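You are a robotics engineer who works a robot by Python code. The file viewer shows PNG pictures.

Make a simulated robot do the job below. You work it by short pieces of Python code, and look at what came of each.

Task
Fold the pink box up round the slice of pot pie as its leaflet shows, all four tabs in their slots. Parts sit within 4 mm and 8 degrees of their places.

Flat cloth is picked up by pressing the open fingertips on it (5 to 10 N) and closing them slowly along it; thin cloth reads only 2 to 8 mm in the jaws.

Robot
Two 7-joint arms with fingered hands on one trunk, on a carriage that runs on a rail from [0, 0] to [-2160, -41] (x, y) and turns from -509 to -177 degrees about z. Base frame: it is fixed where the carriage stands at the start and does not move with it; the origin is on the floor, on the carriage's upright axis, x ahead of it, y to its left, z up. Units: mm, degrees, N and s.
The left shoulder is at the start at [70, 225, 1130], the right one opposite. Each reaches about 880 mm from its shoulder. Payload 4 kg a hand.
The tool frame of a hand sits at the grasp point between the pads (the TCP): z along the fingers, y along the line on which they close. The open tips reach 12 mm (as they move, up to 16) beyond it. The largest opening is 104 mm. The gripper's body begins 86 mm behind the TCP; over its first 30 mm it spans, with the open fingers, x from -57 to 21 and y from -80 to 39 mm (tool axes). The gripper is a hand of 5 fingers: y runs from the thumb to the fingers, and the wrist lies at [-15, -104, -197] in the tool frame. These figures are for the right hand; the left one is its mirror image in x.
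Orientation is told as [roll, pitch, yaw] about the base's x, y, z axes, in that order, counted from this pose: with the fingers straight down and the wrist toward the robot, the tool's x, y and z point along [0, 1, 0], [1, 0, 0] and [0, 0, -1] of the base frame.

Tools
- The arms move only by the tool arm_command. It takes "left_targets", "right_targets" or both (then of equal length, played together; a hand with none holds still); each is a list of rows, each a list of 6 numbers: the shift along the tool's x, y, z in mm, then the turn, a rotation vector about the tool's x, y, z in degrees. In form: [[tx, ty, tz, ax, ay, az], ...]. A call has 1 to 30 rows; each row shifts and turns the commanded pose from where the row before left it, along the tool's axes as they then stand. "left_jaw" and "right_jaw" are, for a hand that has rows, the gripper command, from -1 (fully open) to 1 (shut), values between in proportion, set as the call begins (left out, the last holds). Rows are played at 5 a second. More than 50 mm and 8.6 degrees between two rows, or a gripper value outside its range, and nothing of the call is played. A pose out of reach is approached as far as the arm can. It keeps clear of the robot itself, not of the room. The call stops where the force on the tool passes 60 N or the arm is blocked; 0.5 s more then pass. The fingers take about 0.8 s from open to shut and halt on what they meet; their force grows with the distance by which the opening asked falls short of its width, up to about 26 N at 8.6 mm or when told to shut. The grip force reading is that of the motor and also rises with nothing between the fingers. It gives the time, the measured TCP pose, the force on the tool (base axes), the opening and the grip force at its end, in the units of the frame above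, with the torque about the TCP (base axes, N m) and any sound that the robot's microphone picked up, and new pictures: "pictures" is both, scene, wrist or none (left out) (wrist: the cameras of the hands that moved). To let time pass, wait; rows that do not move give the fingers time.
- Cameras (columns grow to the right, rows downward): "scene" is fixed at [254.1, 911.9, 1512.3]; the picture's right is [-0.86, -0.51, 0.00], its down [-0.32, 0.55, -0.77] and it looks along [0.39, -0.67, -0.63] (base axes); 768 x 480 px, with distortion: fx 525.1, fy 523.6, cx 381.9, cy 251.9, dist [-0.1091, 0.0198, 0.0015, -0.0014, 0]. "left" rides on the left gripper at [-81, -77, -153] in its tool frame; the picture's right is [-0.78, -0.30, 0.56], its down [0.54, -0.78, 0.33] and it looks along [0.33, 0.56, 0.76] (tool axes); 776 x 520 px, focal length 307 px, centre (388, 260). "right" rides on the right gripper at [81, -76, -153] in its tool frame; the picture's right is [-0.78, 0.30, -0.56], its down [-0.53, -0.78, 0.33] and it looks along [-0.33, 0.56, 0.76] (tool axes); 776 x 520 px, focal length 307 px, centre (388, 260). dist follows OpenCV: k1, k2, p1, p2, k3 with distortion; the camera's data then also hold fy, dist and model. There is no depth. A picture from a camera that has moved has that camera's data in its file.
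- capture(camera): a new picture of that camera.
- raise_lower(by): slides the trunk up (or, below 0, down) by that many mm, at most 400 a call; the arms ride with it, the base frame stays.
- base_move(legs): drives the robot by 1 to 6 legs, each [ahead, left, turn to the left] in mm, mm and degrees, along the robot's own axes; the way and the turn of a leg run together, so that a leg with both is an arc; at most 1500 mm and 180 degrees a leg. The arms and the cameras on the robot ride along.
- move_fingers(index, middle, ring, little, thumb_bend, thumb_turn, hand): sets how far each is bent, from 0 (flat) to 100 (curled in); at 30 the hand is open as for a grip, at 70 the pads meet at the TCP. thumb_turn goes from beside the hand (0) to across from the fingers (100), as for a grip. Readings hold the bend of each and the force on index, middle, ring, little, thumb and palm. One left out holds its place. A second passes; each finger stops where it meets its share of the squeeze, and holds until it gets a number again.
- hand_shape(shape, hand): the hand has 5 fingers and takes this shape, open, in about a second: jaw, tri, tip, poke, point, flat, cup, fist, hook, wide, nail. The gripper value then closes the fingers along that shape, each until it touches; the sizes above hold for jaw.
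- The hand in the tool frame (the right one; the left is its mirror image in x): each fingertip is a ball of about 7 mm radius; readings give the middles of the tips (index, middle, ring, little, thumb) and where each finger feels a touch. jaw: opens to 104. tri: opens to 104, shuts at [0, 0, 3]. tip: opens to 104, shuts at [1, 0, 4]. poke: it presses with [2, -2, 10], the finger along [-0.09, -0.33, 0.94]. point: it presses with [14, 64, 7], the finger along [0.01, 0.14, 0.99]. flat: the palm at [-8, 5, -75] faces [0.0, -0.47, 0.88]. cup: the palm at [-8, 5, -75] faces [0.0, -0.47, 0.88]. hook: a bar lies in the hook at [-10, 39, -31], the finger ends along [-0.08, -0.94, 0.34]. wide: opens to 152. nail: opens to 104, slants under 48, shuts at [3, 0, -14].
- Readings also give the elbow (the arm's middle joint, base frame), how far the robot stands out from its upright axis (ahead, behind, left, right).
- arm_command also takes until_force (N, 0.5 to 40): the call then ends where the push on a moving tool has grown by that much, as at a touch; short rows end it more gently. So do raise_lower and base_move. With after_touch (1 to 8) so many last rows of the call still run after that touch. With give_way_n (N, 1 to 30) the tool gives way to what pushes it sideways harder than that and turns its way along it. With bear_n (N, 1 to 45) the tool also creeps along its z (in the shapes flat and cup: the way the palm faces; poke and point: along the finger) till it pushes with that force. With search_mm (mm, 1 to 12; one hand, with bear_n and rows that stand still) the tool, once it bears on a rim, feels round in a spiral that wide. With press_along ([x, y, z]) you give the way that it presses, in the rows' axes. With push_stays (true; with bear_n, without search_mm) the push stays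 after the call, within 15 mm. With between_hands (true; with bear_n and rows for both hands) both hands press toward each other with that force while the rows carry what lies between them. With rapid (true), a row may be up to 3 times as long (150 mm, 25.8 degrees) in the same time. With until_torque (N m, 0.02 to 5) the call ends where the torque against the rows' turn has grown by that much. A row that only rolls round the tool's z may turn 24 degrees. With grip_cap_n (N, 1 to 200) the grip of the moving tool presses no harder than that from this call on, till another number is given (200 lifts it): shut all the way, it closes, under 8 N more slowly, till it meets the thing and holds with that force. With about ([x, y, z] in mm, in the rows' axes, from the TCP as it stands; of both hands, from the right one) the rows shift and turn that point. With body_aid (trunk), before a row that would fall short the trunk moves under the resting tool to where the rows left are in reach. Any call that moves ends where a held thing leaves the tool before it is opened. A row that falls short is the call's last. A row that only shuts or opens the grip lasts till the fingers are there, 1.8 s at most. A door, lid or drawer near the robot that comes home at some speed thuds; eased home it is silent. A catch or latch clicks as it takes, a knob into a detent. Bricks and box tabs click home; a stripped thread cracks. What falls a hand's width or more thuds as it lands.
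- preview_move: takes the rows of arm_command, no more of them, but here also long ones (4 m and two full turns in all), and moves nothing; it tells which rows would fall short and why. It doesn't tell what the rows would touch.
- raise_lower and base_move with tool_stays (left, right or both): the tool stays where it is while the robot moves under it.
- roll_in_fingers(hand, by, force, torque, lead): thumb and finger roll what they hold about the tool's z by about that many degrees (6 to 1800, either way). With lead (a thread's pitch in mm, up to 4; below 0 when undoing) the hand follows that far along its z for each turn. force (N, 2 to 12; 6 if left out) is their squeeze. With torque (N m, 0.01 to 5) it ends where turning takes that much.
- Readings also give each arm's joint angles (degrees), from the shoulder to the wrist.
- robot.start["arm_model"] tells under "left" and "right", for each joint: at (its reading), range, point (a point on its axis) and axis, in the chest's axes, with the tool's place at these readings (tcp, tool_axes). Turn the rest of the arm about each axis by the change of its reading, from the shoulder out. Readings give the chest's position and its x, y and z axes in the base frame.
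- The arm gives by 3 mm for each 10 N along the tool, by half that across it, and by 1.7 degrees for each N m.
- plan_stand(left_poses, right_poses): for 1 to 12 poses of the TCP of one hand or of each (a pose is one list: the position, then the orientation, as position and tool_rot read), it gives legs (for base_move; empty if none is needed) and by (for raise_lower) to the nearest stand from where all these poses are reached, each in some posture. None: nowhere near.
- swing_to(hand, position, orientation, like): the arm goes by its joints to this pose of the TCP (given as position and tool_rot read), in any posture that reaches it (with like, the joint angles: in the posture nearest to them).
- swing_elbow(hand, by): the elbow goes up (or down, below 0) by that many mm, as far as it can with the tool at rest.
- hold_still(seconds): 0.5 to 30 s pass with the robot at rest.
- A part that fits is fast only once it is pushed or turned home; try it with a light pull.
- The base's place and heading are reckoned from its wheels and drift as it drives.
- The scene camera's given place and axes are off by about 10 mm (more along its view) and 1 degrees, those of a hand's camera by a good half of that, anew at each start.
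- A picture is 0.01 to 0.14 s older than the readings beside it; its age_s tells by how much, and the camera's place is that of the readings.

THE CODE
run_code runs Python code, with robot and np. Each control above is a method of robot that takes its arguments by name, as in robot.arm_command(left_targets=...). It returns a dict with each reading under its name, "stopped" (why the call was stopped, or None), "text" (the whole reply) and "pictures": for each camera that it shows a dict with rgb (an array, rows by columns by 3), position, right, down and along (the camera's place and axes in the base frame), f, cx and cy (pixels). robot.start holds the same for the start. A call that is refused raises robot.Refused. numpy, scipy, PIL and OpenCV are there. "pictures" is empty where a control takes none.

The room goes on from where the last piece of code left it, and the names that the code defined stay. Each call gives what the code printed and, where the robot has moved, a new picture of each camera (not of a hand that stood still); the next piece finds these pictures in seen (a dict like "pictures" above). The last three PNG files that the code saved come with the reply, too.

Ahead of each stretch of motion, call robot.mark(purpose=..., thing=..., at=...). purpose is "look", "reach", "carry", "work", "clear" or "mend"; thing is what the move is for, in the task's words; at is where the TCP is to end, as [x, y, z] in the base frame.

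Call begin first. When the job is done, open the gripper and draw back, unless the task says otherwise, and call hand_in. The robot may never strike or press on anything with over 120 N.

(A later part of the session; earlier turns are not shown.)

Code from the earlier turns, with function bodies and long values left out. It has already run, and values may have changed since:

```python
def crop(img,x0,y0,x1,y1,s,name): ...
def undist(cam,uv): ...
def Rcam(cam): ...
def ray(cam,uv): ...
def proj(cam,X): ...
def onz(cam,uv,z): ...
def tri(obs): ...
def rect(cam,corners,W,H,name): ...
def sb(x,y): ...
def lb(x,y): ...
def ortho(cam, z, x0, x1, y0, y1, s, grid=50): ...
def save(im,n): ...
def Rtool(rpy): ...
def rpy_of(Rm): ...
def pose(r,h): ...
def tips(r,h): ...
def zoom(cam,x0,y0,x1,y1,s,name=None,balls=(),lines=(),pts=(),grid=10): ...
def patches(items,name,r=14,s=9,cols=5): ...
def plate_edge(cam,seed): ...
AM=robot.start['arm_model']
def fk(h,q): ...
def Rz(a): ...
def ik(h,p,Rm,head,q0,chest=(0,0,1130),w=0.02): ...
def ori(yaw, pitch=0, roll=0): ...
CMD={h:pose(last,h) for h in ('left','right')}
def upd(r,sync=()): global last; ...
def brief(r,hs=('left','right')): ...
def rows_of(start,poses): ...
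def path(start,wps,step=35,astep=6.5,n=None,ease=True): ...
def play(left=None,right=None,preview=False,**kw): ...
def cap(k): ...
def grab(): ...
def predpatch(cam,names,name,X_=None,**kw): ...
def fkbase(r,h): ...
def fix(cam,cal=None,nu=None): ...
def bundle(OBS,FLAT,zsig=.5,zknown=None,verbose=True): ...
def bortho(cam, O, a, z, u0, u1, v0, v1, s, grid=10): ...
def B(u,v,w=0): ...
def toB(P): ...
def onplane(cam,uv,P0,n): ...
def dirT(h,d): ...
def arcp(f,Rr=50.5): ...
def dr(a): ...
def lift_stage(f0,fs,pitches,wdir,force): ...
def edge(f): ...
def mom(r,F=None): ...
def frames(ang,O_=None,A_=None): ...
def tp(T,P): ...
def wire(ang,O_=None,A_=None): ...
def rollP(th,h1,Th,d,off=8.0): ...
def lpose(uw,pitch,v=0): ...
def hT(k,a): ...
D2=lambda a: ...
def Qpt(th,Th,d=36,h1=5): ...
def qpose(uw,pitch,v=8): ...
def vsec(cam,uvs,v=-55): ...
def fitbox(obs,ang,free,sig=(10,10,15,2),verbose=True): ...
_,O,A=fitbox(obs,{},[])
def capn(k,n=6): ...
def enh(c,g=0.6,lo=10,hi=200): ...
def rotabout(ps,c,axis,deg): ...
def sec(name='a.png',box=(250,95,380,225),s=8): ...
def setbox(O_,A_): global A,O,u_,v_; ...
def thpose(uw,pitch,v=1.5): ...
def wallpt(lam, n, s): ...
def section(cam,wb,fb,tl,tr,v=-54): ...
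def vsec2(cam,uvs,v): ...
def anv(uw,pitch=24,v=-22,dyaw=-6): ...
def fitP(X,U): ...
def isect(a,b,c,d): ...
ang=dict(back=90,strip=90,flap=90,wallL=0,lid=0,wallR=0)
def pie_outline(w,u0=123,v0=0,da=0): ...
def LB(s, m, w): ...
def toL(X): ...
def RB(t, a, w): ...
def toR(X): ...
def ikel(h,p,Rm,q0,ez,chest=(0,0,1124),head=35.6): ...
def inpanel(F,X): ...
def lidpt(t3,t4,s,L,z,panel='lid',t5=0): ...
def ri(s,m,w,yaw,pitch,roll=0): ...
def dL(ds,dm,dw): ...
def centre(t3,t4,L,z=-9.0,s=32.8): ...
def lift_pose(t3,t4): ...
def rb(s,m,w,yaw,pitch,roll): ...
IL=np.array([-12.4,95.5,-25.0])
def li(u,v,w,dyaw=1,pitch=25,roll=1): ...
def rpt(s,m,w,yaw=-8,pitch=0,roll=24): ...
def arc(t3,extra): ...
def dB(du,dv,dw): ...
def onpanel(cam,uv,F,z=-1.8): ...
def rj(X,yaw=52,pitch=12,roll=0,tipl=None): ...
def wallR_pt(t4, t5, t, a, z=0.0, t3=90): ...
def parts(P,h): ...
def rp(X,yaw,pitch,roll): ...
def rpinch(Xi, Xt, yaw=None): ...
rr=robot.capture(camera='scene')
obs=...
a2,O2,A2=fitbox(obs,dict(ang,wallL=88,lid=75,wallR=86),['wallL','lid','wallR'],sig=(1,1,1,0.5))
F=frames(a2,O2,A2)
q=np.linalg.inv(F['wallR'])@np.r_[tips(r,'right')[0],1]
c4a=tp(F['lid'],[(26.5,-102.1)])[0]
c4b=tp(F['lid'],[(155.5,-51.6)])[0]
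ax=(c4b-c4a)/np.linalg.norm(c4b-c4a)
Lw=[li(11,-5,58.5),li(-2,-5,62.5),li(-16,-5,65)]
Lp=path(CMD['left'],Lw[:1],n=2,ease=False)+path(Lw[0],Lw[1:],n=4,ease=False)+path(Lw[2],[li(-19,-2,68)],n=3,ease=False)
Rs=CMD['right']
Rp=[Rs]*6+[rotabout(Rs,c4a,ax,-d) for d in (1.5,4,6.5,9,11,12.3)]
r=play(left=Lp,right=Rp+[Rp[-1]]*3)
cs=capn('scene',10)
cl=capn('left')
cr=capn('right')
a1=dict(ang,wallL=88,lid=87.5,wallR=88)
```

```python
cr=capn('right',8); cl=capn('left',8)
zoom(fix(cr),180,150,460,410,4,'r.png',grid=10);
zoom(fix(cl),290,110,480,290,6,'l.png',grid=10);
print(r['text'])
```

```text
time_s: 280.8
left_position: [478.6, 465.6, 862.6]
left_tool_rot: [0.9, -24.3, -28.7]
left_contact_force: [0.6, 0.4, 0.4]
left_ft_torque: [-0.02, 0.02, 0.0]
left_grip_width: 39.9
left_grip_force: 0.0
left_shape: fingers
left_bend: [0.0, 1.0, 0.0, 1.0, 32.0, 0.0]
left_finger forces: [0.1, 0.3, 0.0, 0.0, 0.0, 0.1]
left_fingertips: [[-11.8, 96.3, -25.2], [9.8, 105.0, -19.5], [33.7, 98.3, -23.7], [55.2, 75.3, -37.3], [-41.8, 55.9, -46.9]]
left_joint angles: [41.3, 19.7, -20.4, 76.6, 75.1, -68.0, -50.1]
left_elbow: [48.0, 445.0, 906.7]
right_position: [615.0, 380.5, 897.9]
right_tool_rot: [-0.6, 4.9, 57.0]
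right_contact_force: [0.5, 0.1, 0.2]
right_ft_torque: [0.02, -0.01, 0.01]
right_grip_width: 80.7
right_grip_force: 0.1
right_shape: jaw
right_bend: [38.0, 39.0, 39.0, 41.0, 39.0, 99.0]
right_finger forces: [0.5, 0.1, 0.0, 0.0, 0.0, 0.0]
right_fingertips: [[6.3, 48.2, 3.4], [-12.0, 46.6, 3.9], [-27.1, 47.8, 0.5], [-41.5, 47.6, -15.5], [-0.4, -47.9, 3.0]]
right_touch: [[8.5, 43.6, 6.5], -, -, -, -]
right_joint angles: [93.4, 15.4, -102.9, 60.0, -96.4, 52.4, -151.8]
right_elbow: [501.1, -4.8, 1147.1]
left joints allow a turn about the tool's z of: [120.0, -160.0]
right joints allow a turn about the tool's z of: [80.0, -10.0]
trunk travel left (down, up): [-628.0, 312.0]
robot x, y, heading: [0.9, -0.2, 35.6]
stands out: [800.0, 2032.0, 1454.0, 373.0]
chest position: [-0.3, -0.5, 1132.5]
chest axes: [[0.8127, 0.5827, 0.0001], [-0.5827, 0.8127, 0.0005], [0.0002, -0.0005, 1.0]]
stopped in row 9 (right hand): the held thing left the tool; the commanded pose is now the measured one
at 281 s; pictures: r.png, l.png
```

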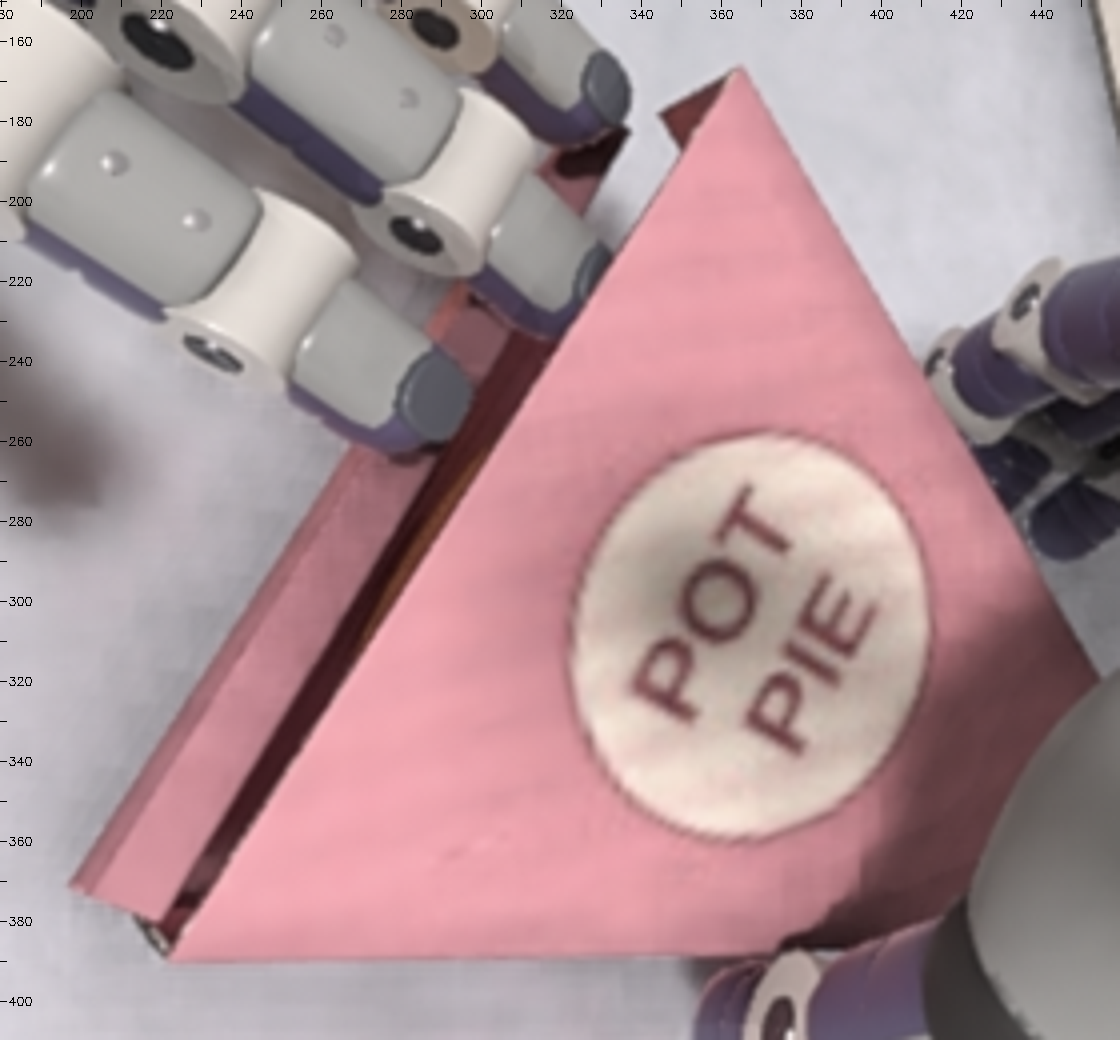

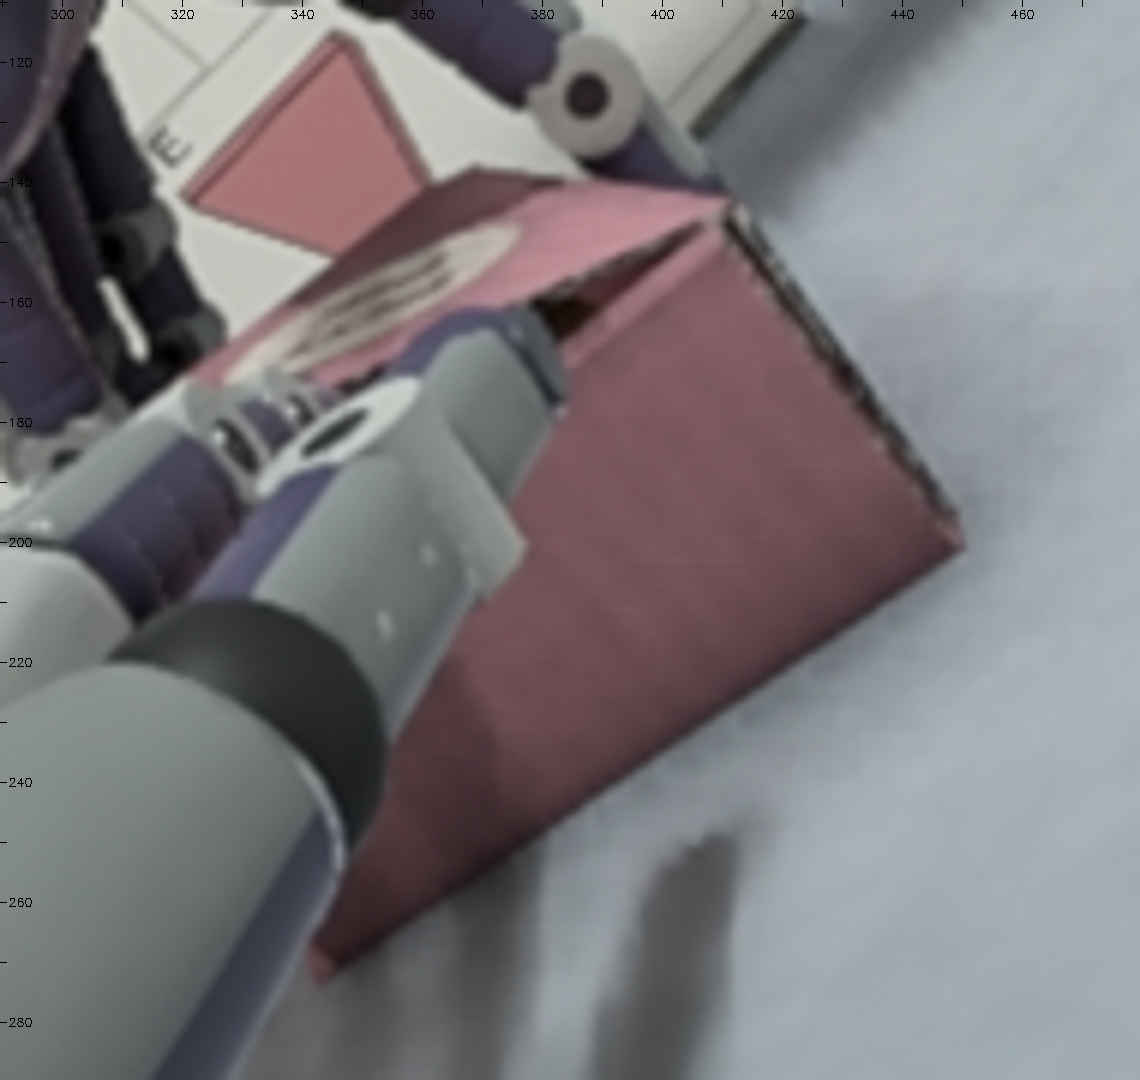

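```python
obs=[(cs,(421,306.2),'lid',(26.5,-102.1)),(cs,(360.3,317),'lid',(103,-184)),(cs,(347.8,341),'wallR',(147.3,-205.5)),
     (cs,(360,357.3),'floor',(0,59.5)),(cs,(354.8,353.5),'floor',(11.5,63.5)),(cs,(423,310.5),'back',(-49.5,-54,-0.9)),
     (cr,(222.5,390),'lid',(26.5,-102.1)),(cr,(364.5,166.5),'lid',(103,-184)),(cr,(196.5,371),'floor',(-0.9,-56)),(cr,(345,178),'wallR',(147.3,-205.5)),
     (cl,(450.3,200.5),'floor',(-0.9,-56)),(cl,(343.5,273.5),'floor',(0,59.5)),(cl,(411,142.5),'lid',(26.5,-102.1)),(cl,(369,137.5),'lid',(155.5,-51.6)),(cl,(410,148.5),'back',(-49.5,-54,-0.9))]
a2,O2,A2=fitbox(obs,dict(ang,wallL=88,lid=75,wallR=76),['wallL','lid','wallR','back'],sig=(20,20,15,0.5))
print(toB(O2))
setbox(O2,A2)
print(np.array([toB(x) for x in tips(r,'left')]).round(1))
print(np.array([toB(x) for x in tips(r,'right')]).round(1)); print(toL(tips(r,'right')[4]),toR(tips(r,'right')[0]))
def inR(X,a):
    q=np.linalg.inv(frames(a)['wallR'])@np.r_[X,1]; e=np.array([60,124.5]); e=e/np.linalg.norm(e); n=np.array([e[1],-e[0]]); d=q[:2]-[103,-184]
    return np.array([d@e,d@n,-q[2]])
print([inR(x,a2).round(1) for x in tips(r,'right')[:4]])
zoom(fix(cs),330,260,430,365,10,'s.png',grid=5,lines=wire(a2));
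zoom(fix(cr),180,150,460,410,4,'r.png',grid=10,lines=wire(a2));
```

```text
{'back': 90.2, 'strip': 90.0, 'flap': 90.0, 'wallL': 87.1, 'lid': 77.5, 'wallR': 75.2} [545.8 416.6 862.1] -31.87 res [[0.1, -0.2], [-1.5, 0.2], [-0.1, 0.7], [-0.4, -0.6], [-0.6, -0.7], [-1.2, -0.6], [0.4, 0.5], [0.1, 0.0], [-0.7, -0.1], [-0.3, -0.6], [0.4, -0.9], [-1.3, -0.5], [4.0, 1.9], [1.0, 0.9], [0.3, 2.5]]
[-11.17164284  -1.29163132   1.2864225 ]
[[ -4.9  -1.7  62.9]
 [  4.   20.5  61.6]
 [ -5.3  43.8  63. ]
 [-33.1  63.6  66.3]
 [-48.7 -34.5  65.7]]
[[ 72.5  53.8  28.2]
 [ 90.8  51.8  28.1]
 [105.9  53.   31.5]
 [120.1  53.9  47.6]
 [ 77.3 -42.1  36.9]]
[ 69.17437884 -12.11694334  36.92034953] [60.4441155  21.25214993 28.24336241]
[array([63.8, 43.9,  6.9]), array([81.4, 43.2, 12.3]), array([94.3, 40.8, 20.7]), array([104.2,  27. ,  33.9])]
at 281 s; pictures: s.png, r.png
```

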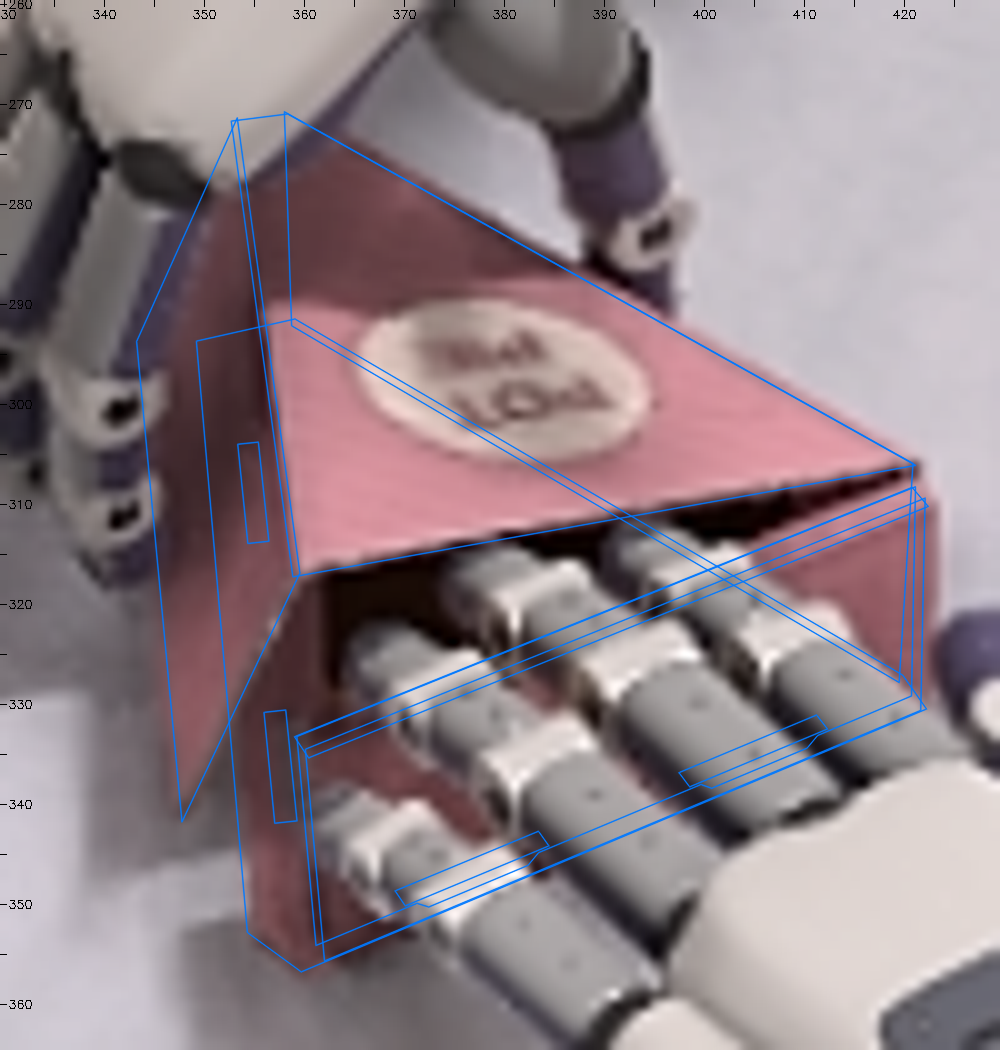

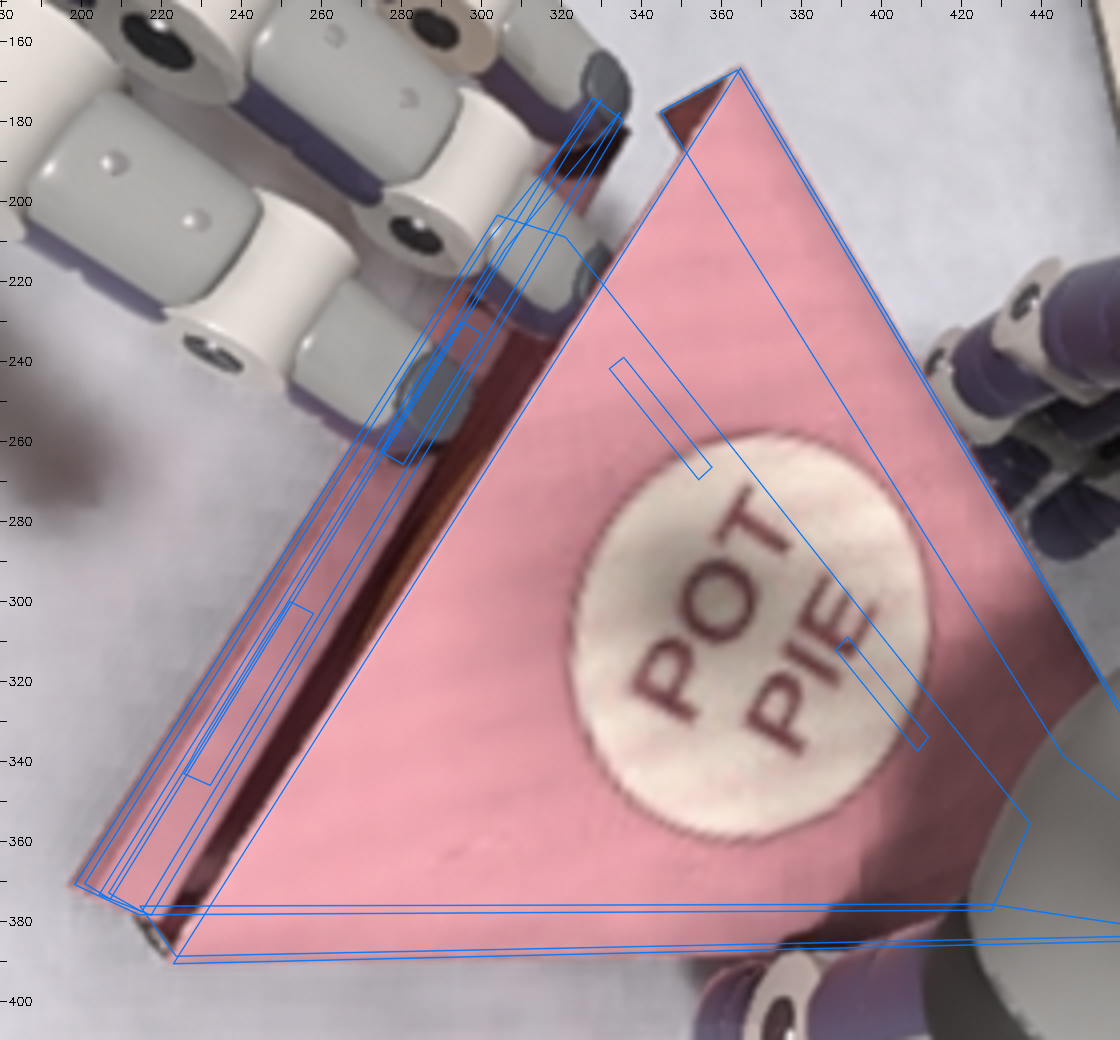

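```python
O_=O.copy(); O_[2]=861.3; setbox(O_,A)
CMD['left']=pose(r,'left'); CMD['right']=pose(r,'right')
print(toB(CMD['left'][0]+CMD['left'][1]@IL))
Xt=LB(66,-8.5,39)
for t4,t5 in ((78,75),(78,87),(85,88),(87.7,88)):
    Xi=wallR_pt(t4,t5,64,43,6,t3=88); P,D,yw,pt=rpinch(Xi,Xt); print(t4,t5,toB(Xi).round(1),toR(Xi).round(1),toB(P[0]).round(1),round(D,1),round(yw,1),round(pt,1), ik('right',P[0],P[1],35.6,np.array(r['right_joint angles']))[0].round(0))
print(toB(CMD['right'][0]), AM['right']['range'])
```

```text
[-5.49795112 -2.35055044 63.20437754]
78 75 [72.3 52.9 26.9] [60.5 20.4 26.9] [75.7  6.7 36.4] 93.5 54.9 -6.5 [  94.   14. -103.   58.  -95.   55. -151.]
78 87 [68.8 45.5 23. ] [60.  12.2 23. ] [73.9  3.4 34.4] 87.0 57.0 -9.6 [  93.   13. -101.   55.  -92.   57. -157.]
85 88 [69.9 41.4 13.9] [62.4  8.8 13.9] [74.5  1.7 29.8] 85.1 56.4 -16.1 [  92.    7. -100.   44.  -88.   65. -163.]
87.7 88 [70.5 39.8 10.7] [63.6  7.5 10.7] [74.8  1.  28.2] 84.6 55.9 -18.5 [  91.    5.  -99.   39.  -87.   67. -166.]
[77.85006148  5.91329724 36.6       ] [[-66.0, 170.0], [-23.0, 147.0], [-147.0, 147.0], [2.0, 144.0], [-164.0, 164.0], [-115.0, 115.0], [-172.0, 172.0]]
at 281 s; pictures: none, as the robot has not moved
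```

```python
pL,RL=CMD['left']
Lw=[(pL+dB(-4.5,0,-1.5),RL),(pL+dB(-4.8,0,-9),RL)]
Lp=path(CMD['left'],Lw,n=4,ease=False)
robot.mark(purpose='mend',thing="hold the pink box by its back wall",at=Lw[-1][0].round(0).tolist())
r=play(left=Lp+[Lp[-1]]*2)
brief(r)
print(np.array([toB(x) for x in tips(r,'left')]).round(1))
cs=capn('scene',6); cr=capn('right')
a1=dict(ang,wallL=87.1,lid=77.5,wallR=75)
zoom(fix(cs),330,260,430,365,8,'s.png',grid=5,lines=wire(a1));
zoom(fix(cr),180,150,460,410,3,'r.png',grid=10,lines=wire(a1));
```

```text
t 282.4 stopped: None
left [475.0, 468.3, 854.4] [1.0, -24.7, -28.8] F [-0.5, 0.1, 1.5] w 39.9 ff [0.0, 1.4, 0.0, 0.1, 0.1, 0.0] q [40.4, 19.9, -20.0, 76.0, 75.8, -67.6, -51.8]
right [614.8, 380.7, 897.7] [-0.7, 4.9, 56.9] F [0.2, 0.2, 0.0] w 80.6 ff [0.5, 0.0, 0.0, 0.1, 0.0, 0.0] q [93.4, 15.4, -102.9, 60.0, -96.4, 52.4, -151.8]
  | left_mean force: [-0.14, -0.29, 1.14]
  | left_touch: [-, [9.1, 105.0, -15.9], -, -, -]
  | right_mean force: [0.52, 0.36, 0.34]
  | right_touch: [[7.7, 42.0, 6.7], -, -, -, -]
  | left joints allow a turn about the tool's z of: [120.0, -160.0]
[[ -9.8  -1.5  56. ]
 [  0.8  20.5  57.4]
 [-10.1  44.   56.2]
 [-38.   63.8  59.3]
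 [-53.7 -34.3  58.4]]
at 283 s; pictures: scene, left, s.png, r.png
```

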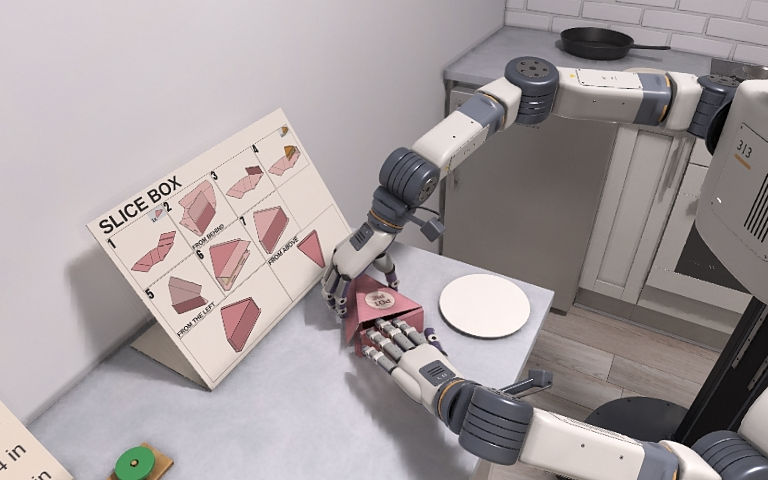

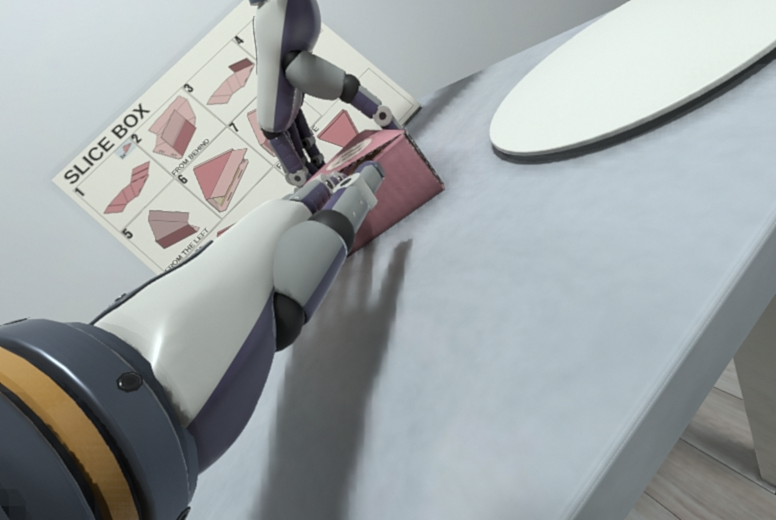

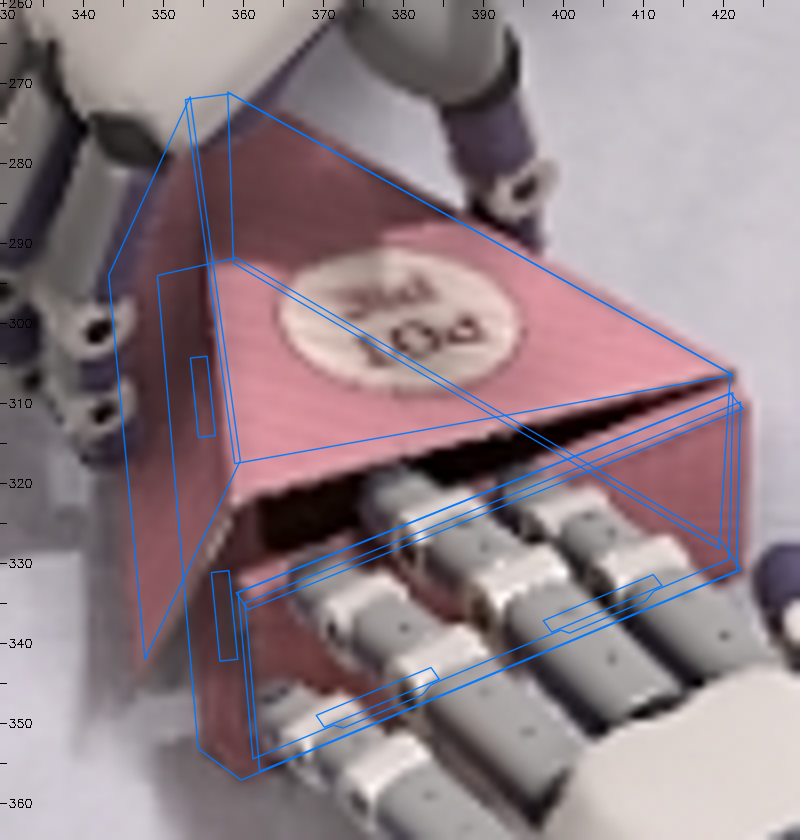

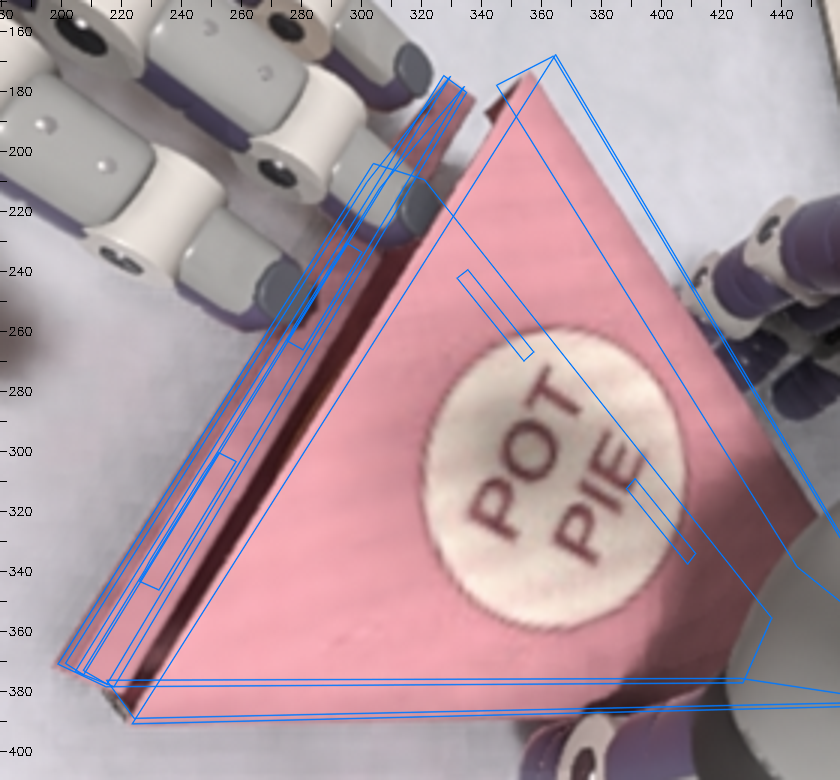

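```python
obs=[(cs,(421.2,306.4),'lid',(26.5,-102.1)),(cs,(358.8,322),'lid',(103,-184)),(cs,(346.8,344),'wallR',(147.3,-205.5)),
     (cs,(360,357.3),'floor',(0,59.5)),(cs,(354.8,353.5),'floor',(11.5,63.5)),
     (cr,(222,390),'lid',(26.5,-102.1)),(cr,(356.5,173.5),'lid',(103,-184)),(cr,(197,371.5),'floor',(-0.9,-56)),(cr,(341,187),'wallR',(147.3,-205.5))]
a2,O2,A2=fitbox(obs,dict(ang,wallL=87,lid=82,wallR=72),['wallL','lid','wallR'],sig=(0.5,0.5,0.5,0.3))
print([inR(x,a2).round(1) for x in tips(r,'right')[:4]], toL(tips(r,'right')[4]))
t4=a2['lid']
print([toR(wallR_pt(t4,a2['wallR'],t,51,0,t3=a2['wallL'])).round(1) for t in (25,44,90,109)], toR(wallR_pt(t4,a2['wallR'],138,49.5,0,t3=a2['wallL'])).round(1))
for t5 in (75,80,85,88):
    print(t5,[toR(wallR_pt(t4,t5,t,a,0,t3=a2['wallL'])).round(1) for t,a in ((25,51),(109,51),(138,49.5))])
X=tips(r,'left')[1]; print('left middle in lid frame', (np.linalg.inv(frames(a2)['lid'])@np.r_[X,1]).round(1), toB(lidpt(a2['wallL'],t4,0,0,0)))
```

```text
{'back': 90.0, 'strip': 90.0, 'flap': 90.0, 'wallL': 87.4, 'lid': 82.1, 'wallR': 72.4} [545.7 416.5 860.8] -32.08 res [[-0.0, 0.3], [-0.5, 0.3], [0.7, 1.5], [-0.3, -0.2], [-0.5, -0.3], [0.8, 0.5], [0.1, 0.1], [-1.1, -0.3], [0.0, -0.6]]
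[array([63.2, 37.9,  7.8]), array([79.2, 38.5, 14.1]), array([92.3, 36.7, 22.1]), array([103.2,  23.3,  35. ])] [ 68.8685475  -11.92719861  37.50752674]
[array([22.1, 18.4, 18.3]), array([40.9, 18.5, 15.9]), array([86.6, 18.8, 10.2]), array([105.4,  18.9,   7.8])] [134.4  18.4   5.5]
75 [array([22. , 16.2, 17.4]), array([105.3,  16.7,   6.9]), array([134.3,  16.3,   4.6])]
80 [array([21.8, 12. , 15.9]), array([105.2,  12.5,   5.4]), array([134.1,  12.2,   3.2])]
85 [array([21.7,  7.7, 14.8]), array([105.1,   8.2,   4.4]), array([134. ,   8. ,   2.2])]
88 [array([21.7,  5.1, 14.4]), array([105. ,   5.6,   3.9]), array([134. ,   5.5,   1.7])]
left middle in lid frame [  73.8 -165.9    4.2    1. ] [  9.26249546 -57.94776068  47.45553199]
at 283 s; pictures: none, as the robot has not moved
```

```python
setbox(O2,A2)
Xt=LB(67,-9.3,40)
for t4,t5 in ((82.1,72.4),(81,88),(87.5,88)):
    Xi=wallR_pt(t4,t5,63,38,7,t3=87.6); P,D,yw,pt=rpinch(Xi,Xt); print(t4,t5,toB(Xi).round(1),toR(Xi).round(1),toB(P[0]).round(1),round(D,1),round(yw,1),round(pt,1))
print(toB(CMD['right'][0]),[toB(x).round(1) for x in tips(r,'right')[[0,4]]])
Xi=wallR_pt(81,88,63,38,7,t3=87.6); P,D,yw,pt=rpinch(Xi,Xt)
Rm=ori(55.5,pt,0); P=((Xi+Xt)/2-Rm@np.array([3,0,3.5]),Rm)
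pL,RL=CMD['left']
robot.mark(purpose='work',thing="fold the pink box's last side wall in",at=P[0].round(0).tolist())
Rp=path(CMD['right'],[P],n=2,ease=False)
r=play(left=[(pL+dB(0,0,-2),RL)],right=Rp+[Rp[-1]]*3,right_jaw=-0.48)
brief(r)
print(np.array([toB(x) for x in tips(r,'right')]).round(1)); print(r['right_fingertips']); print(toL(tips(r,'right')[4]),toR(tips(r,'right')[0]))
cs=capn('scene',8); cr=capn('right')
a1=dict(ang,wallL=87.6,lid=81,wallR=88)
zoom(fix(cs),330,260,430,365,10,'s.png',grid=5);
zoom(fix(cs),330,260,430,365,8,'s2.png',grid=5,lines=wire(a1));
zoom(fix(cr),180,130,460,410,3.6,'r.png',grid=10,lines=wire(a1));
```

```text
82.1 72.4 [72.9 51.7 27.8] [61.5 19.4 27.8] [76.6  6.  37.4] 92.7 55.1 -6.6
81 88 [68.8 43.6 24.6] [60.7 10.4 24.6] [74.6  2.2 35.8] 85.4 57.6 -9.4
87.5 88 [70.  40.6 16.5] [62.9  8.1 16.5] [75.2  1.  31.6] 84.3 56.9 -15.1
[77.81854304  6.31086214 37.14399239] [array([73.2, 52.5, 29.1]), array([ 77.1, -41.6,  38.1])]
t 284.1 stopped: None
left [475.0, 468.0, 851.3] [0.9, -24.6, -28.7] F [0.4, 0.3, 1.4] w 39.9 ff [0.0, 2.7, 0.0, 0.0, 0.0, 0.0] q [40.1, 19.9, -20.0, 76.3, 75.8, -67.4, -51.8]
right [610.4, 379.5, 896.7] [0.2, 9.3, 55.5] F [0.2, -0.4, 0.8] w 76.1 ff [0.8, 0.0, 0.1, 0.0, 0.1, 0.1] q [93.1, 13.0, -101.9, 55.6, -92.7, 57.0, -154.1]
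  | left_mean force: [-0.16, 0.31, 1.78]
  | left_touch: [-, [9.7, 107.6, -17.7], -, -, -]
  | right_mean force: [0.9, 0.28, 0.39]
  | right_touch: [[8.7, 40.7, 7.0], -, -, -, -]
  | left joints allow a turn about the tool's z of: [120.0, -160.0]
  | right joints allow a turn about the tool's z of: [70.0, -10.0]
[[ 69.6  47.8  25. ]
 [ 87.6  46.1  24.9]
 [103.5  46.4  28. ]
 [119.2  49.1  42.7]
 [ 72.6 -42.7  41.1]]
[[6.7, 45.7, 3.6], [-11.3, 44.8, 3.8], [-27.2, 45.3, 0.5], [-42.7, 46.2, -14.6], [-0.1, -46.0, 2.3]]
[ 64.54478702 -10.99514587  41.10766936] [59.91369487 14.63307747 25.02911878]
at 284 s; pictures: scene, right, s.png, s2.png, r.png
```

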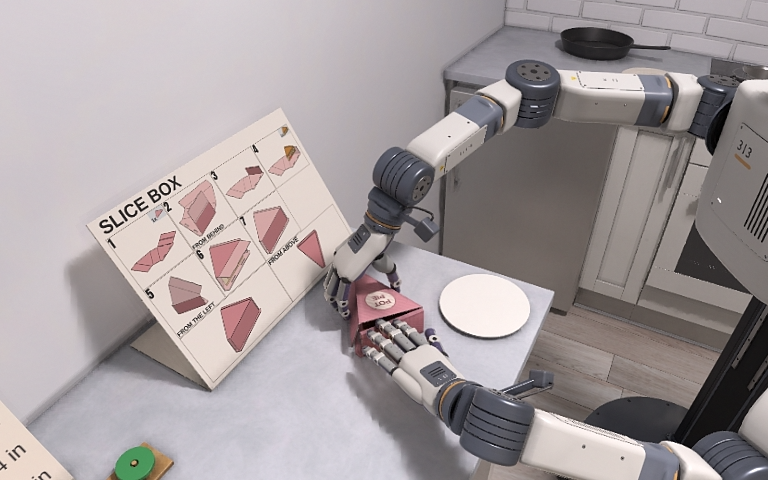

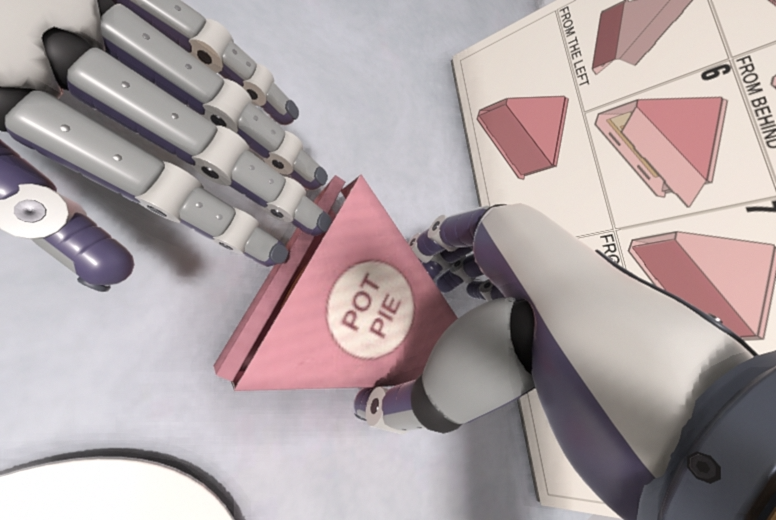

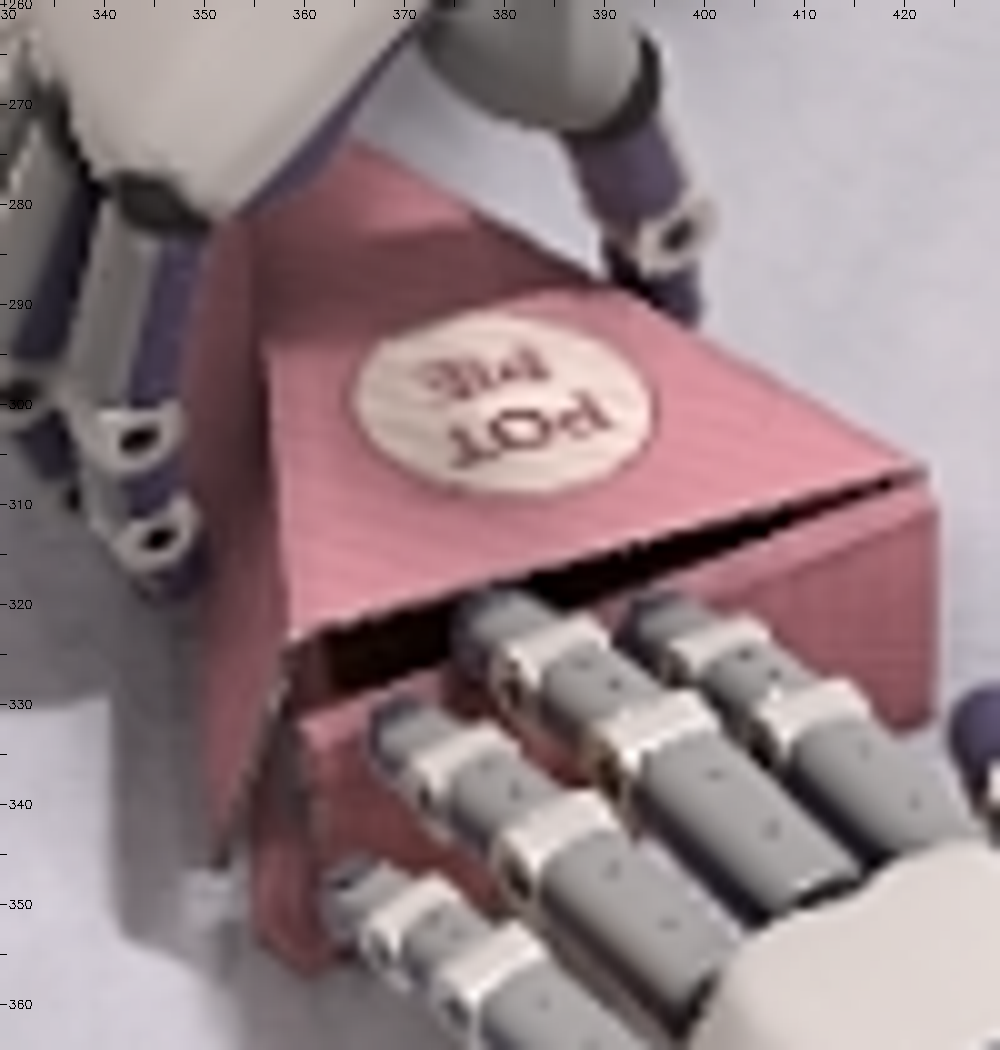

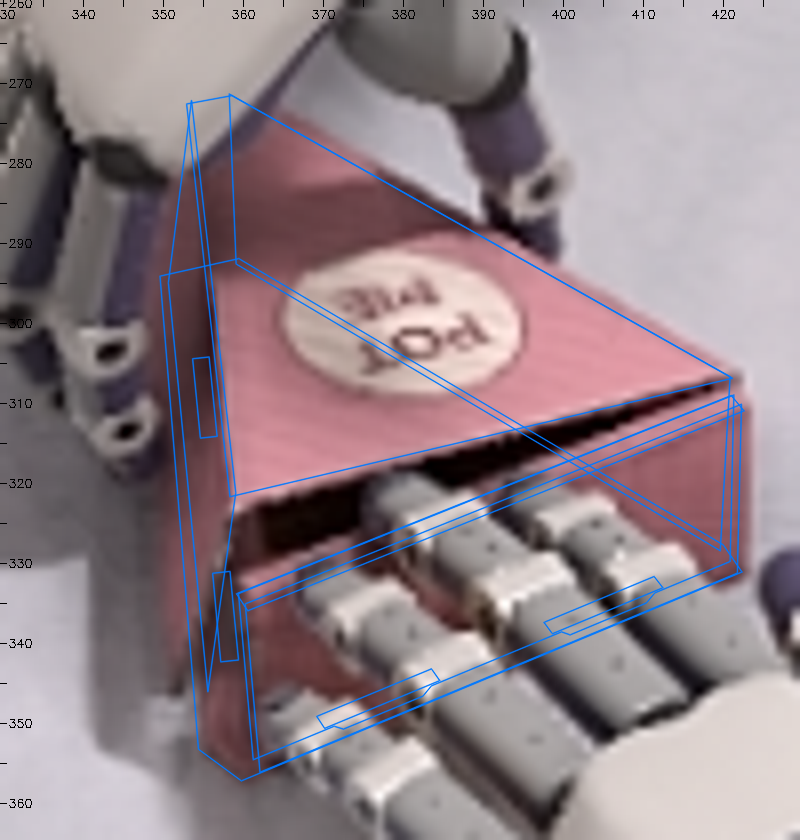

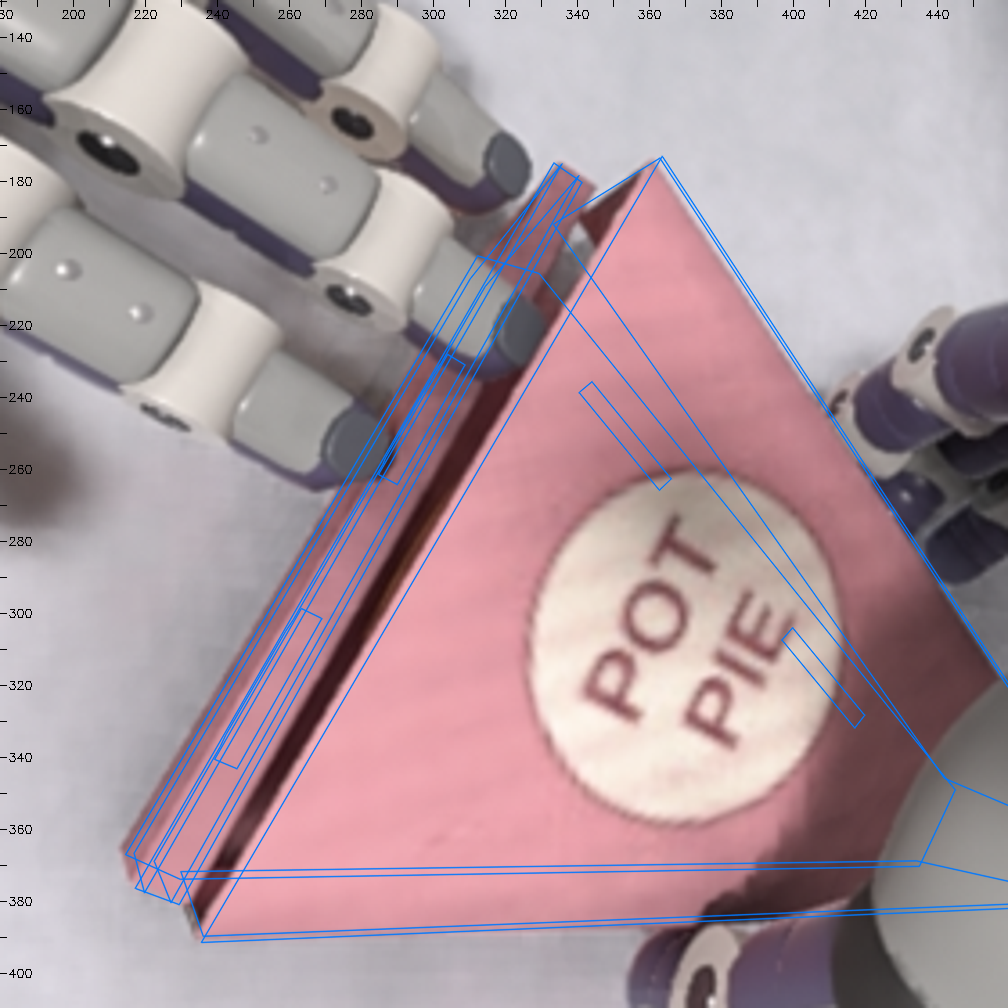

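```python
pR,RR=CMD['right']
r=play(right=[(pR+dB(-0.3,-0.8,0),RR)]*4,right_jaw=-0.42)
brief(r)
print(np.array([toB(x) for x in tips(r,'right')]).round(1)); print(r['right_fingertips']); print(toL(tips(r,'right')[4]),toR(tips(r,'right')[0]))
cs=capn('scene',8); cr=capn('right')
a1=dict(ang,wallL=87.6,lid=82,wallR=88)
zoom(fix(cs),330,260,430,365,10,'s.png',grid=5);
zoom(fix(cs),330,260,430,365,8,'s2.png',grid=5,lines=wire(a1));
zoom(fix(cr),180,130,460,410,3.6,'r.png',grid=10);
```

```text
t 285.2 stopped: None
left [475.0, 468.0, 851.2] [1.0, -24.7, -28.9] F [1.3, 1.2, 1.4] w 39.9 ff [0.1, 2.9, 0.0, 0.1, 0.0, 0.0] q [40.1, 19.9, -20.0, 76.3, 75.9, -67.5, -51.9]
right [610.5, 378.9, 896.8] [0.1, 9.3, 55.6] F [-0.2, 1.3, 0.4] w 74.0 ff [1.2, 0.0, 0.0, 0.1, 0.0, 0.0] q [93.1, 13.3, -102.0, 56.0, -92.8, 56.9, -153.9]
  | left_mean force: [-0.08, -0.02, 2.03]
  | left_touch: [-, [10.5, 108.0, -18.1], -, -, -]
  | right_mean force: [0.76, 0.78, 0.04]
  | right_touch: [[7.9, 38.9, 6.3], -, -, -, -]
  | right joints allow a turn about the tool's z of: [70.0, -10.0]
[[ 70.7  45.3  25.4]
 [ 87.9  45.7  25. ]
 [103.8  44.7  28.6]
 [118.8  46.8  40.8]
 [ 73.  -42.9  40.4]]
[[5.9, 43.7, 3.6], [-11.3, 44.8, 3.8], [-27.2, 43.9, 0.3], [-42.1, 44.6, -12.2], [0.0, -45.6, 3.1]]
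[ 64.84518747 -11.31590123  40.35387857] [61.7928922  12.71555445 25.43939232]
at 285 s; pictures: scene, s.png, s2.png, r.png
```

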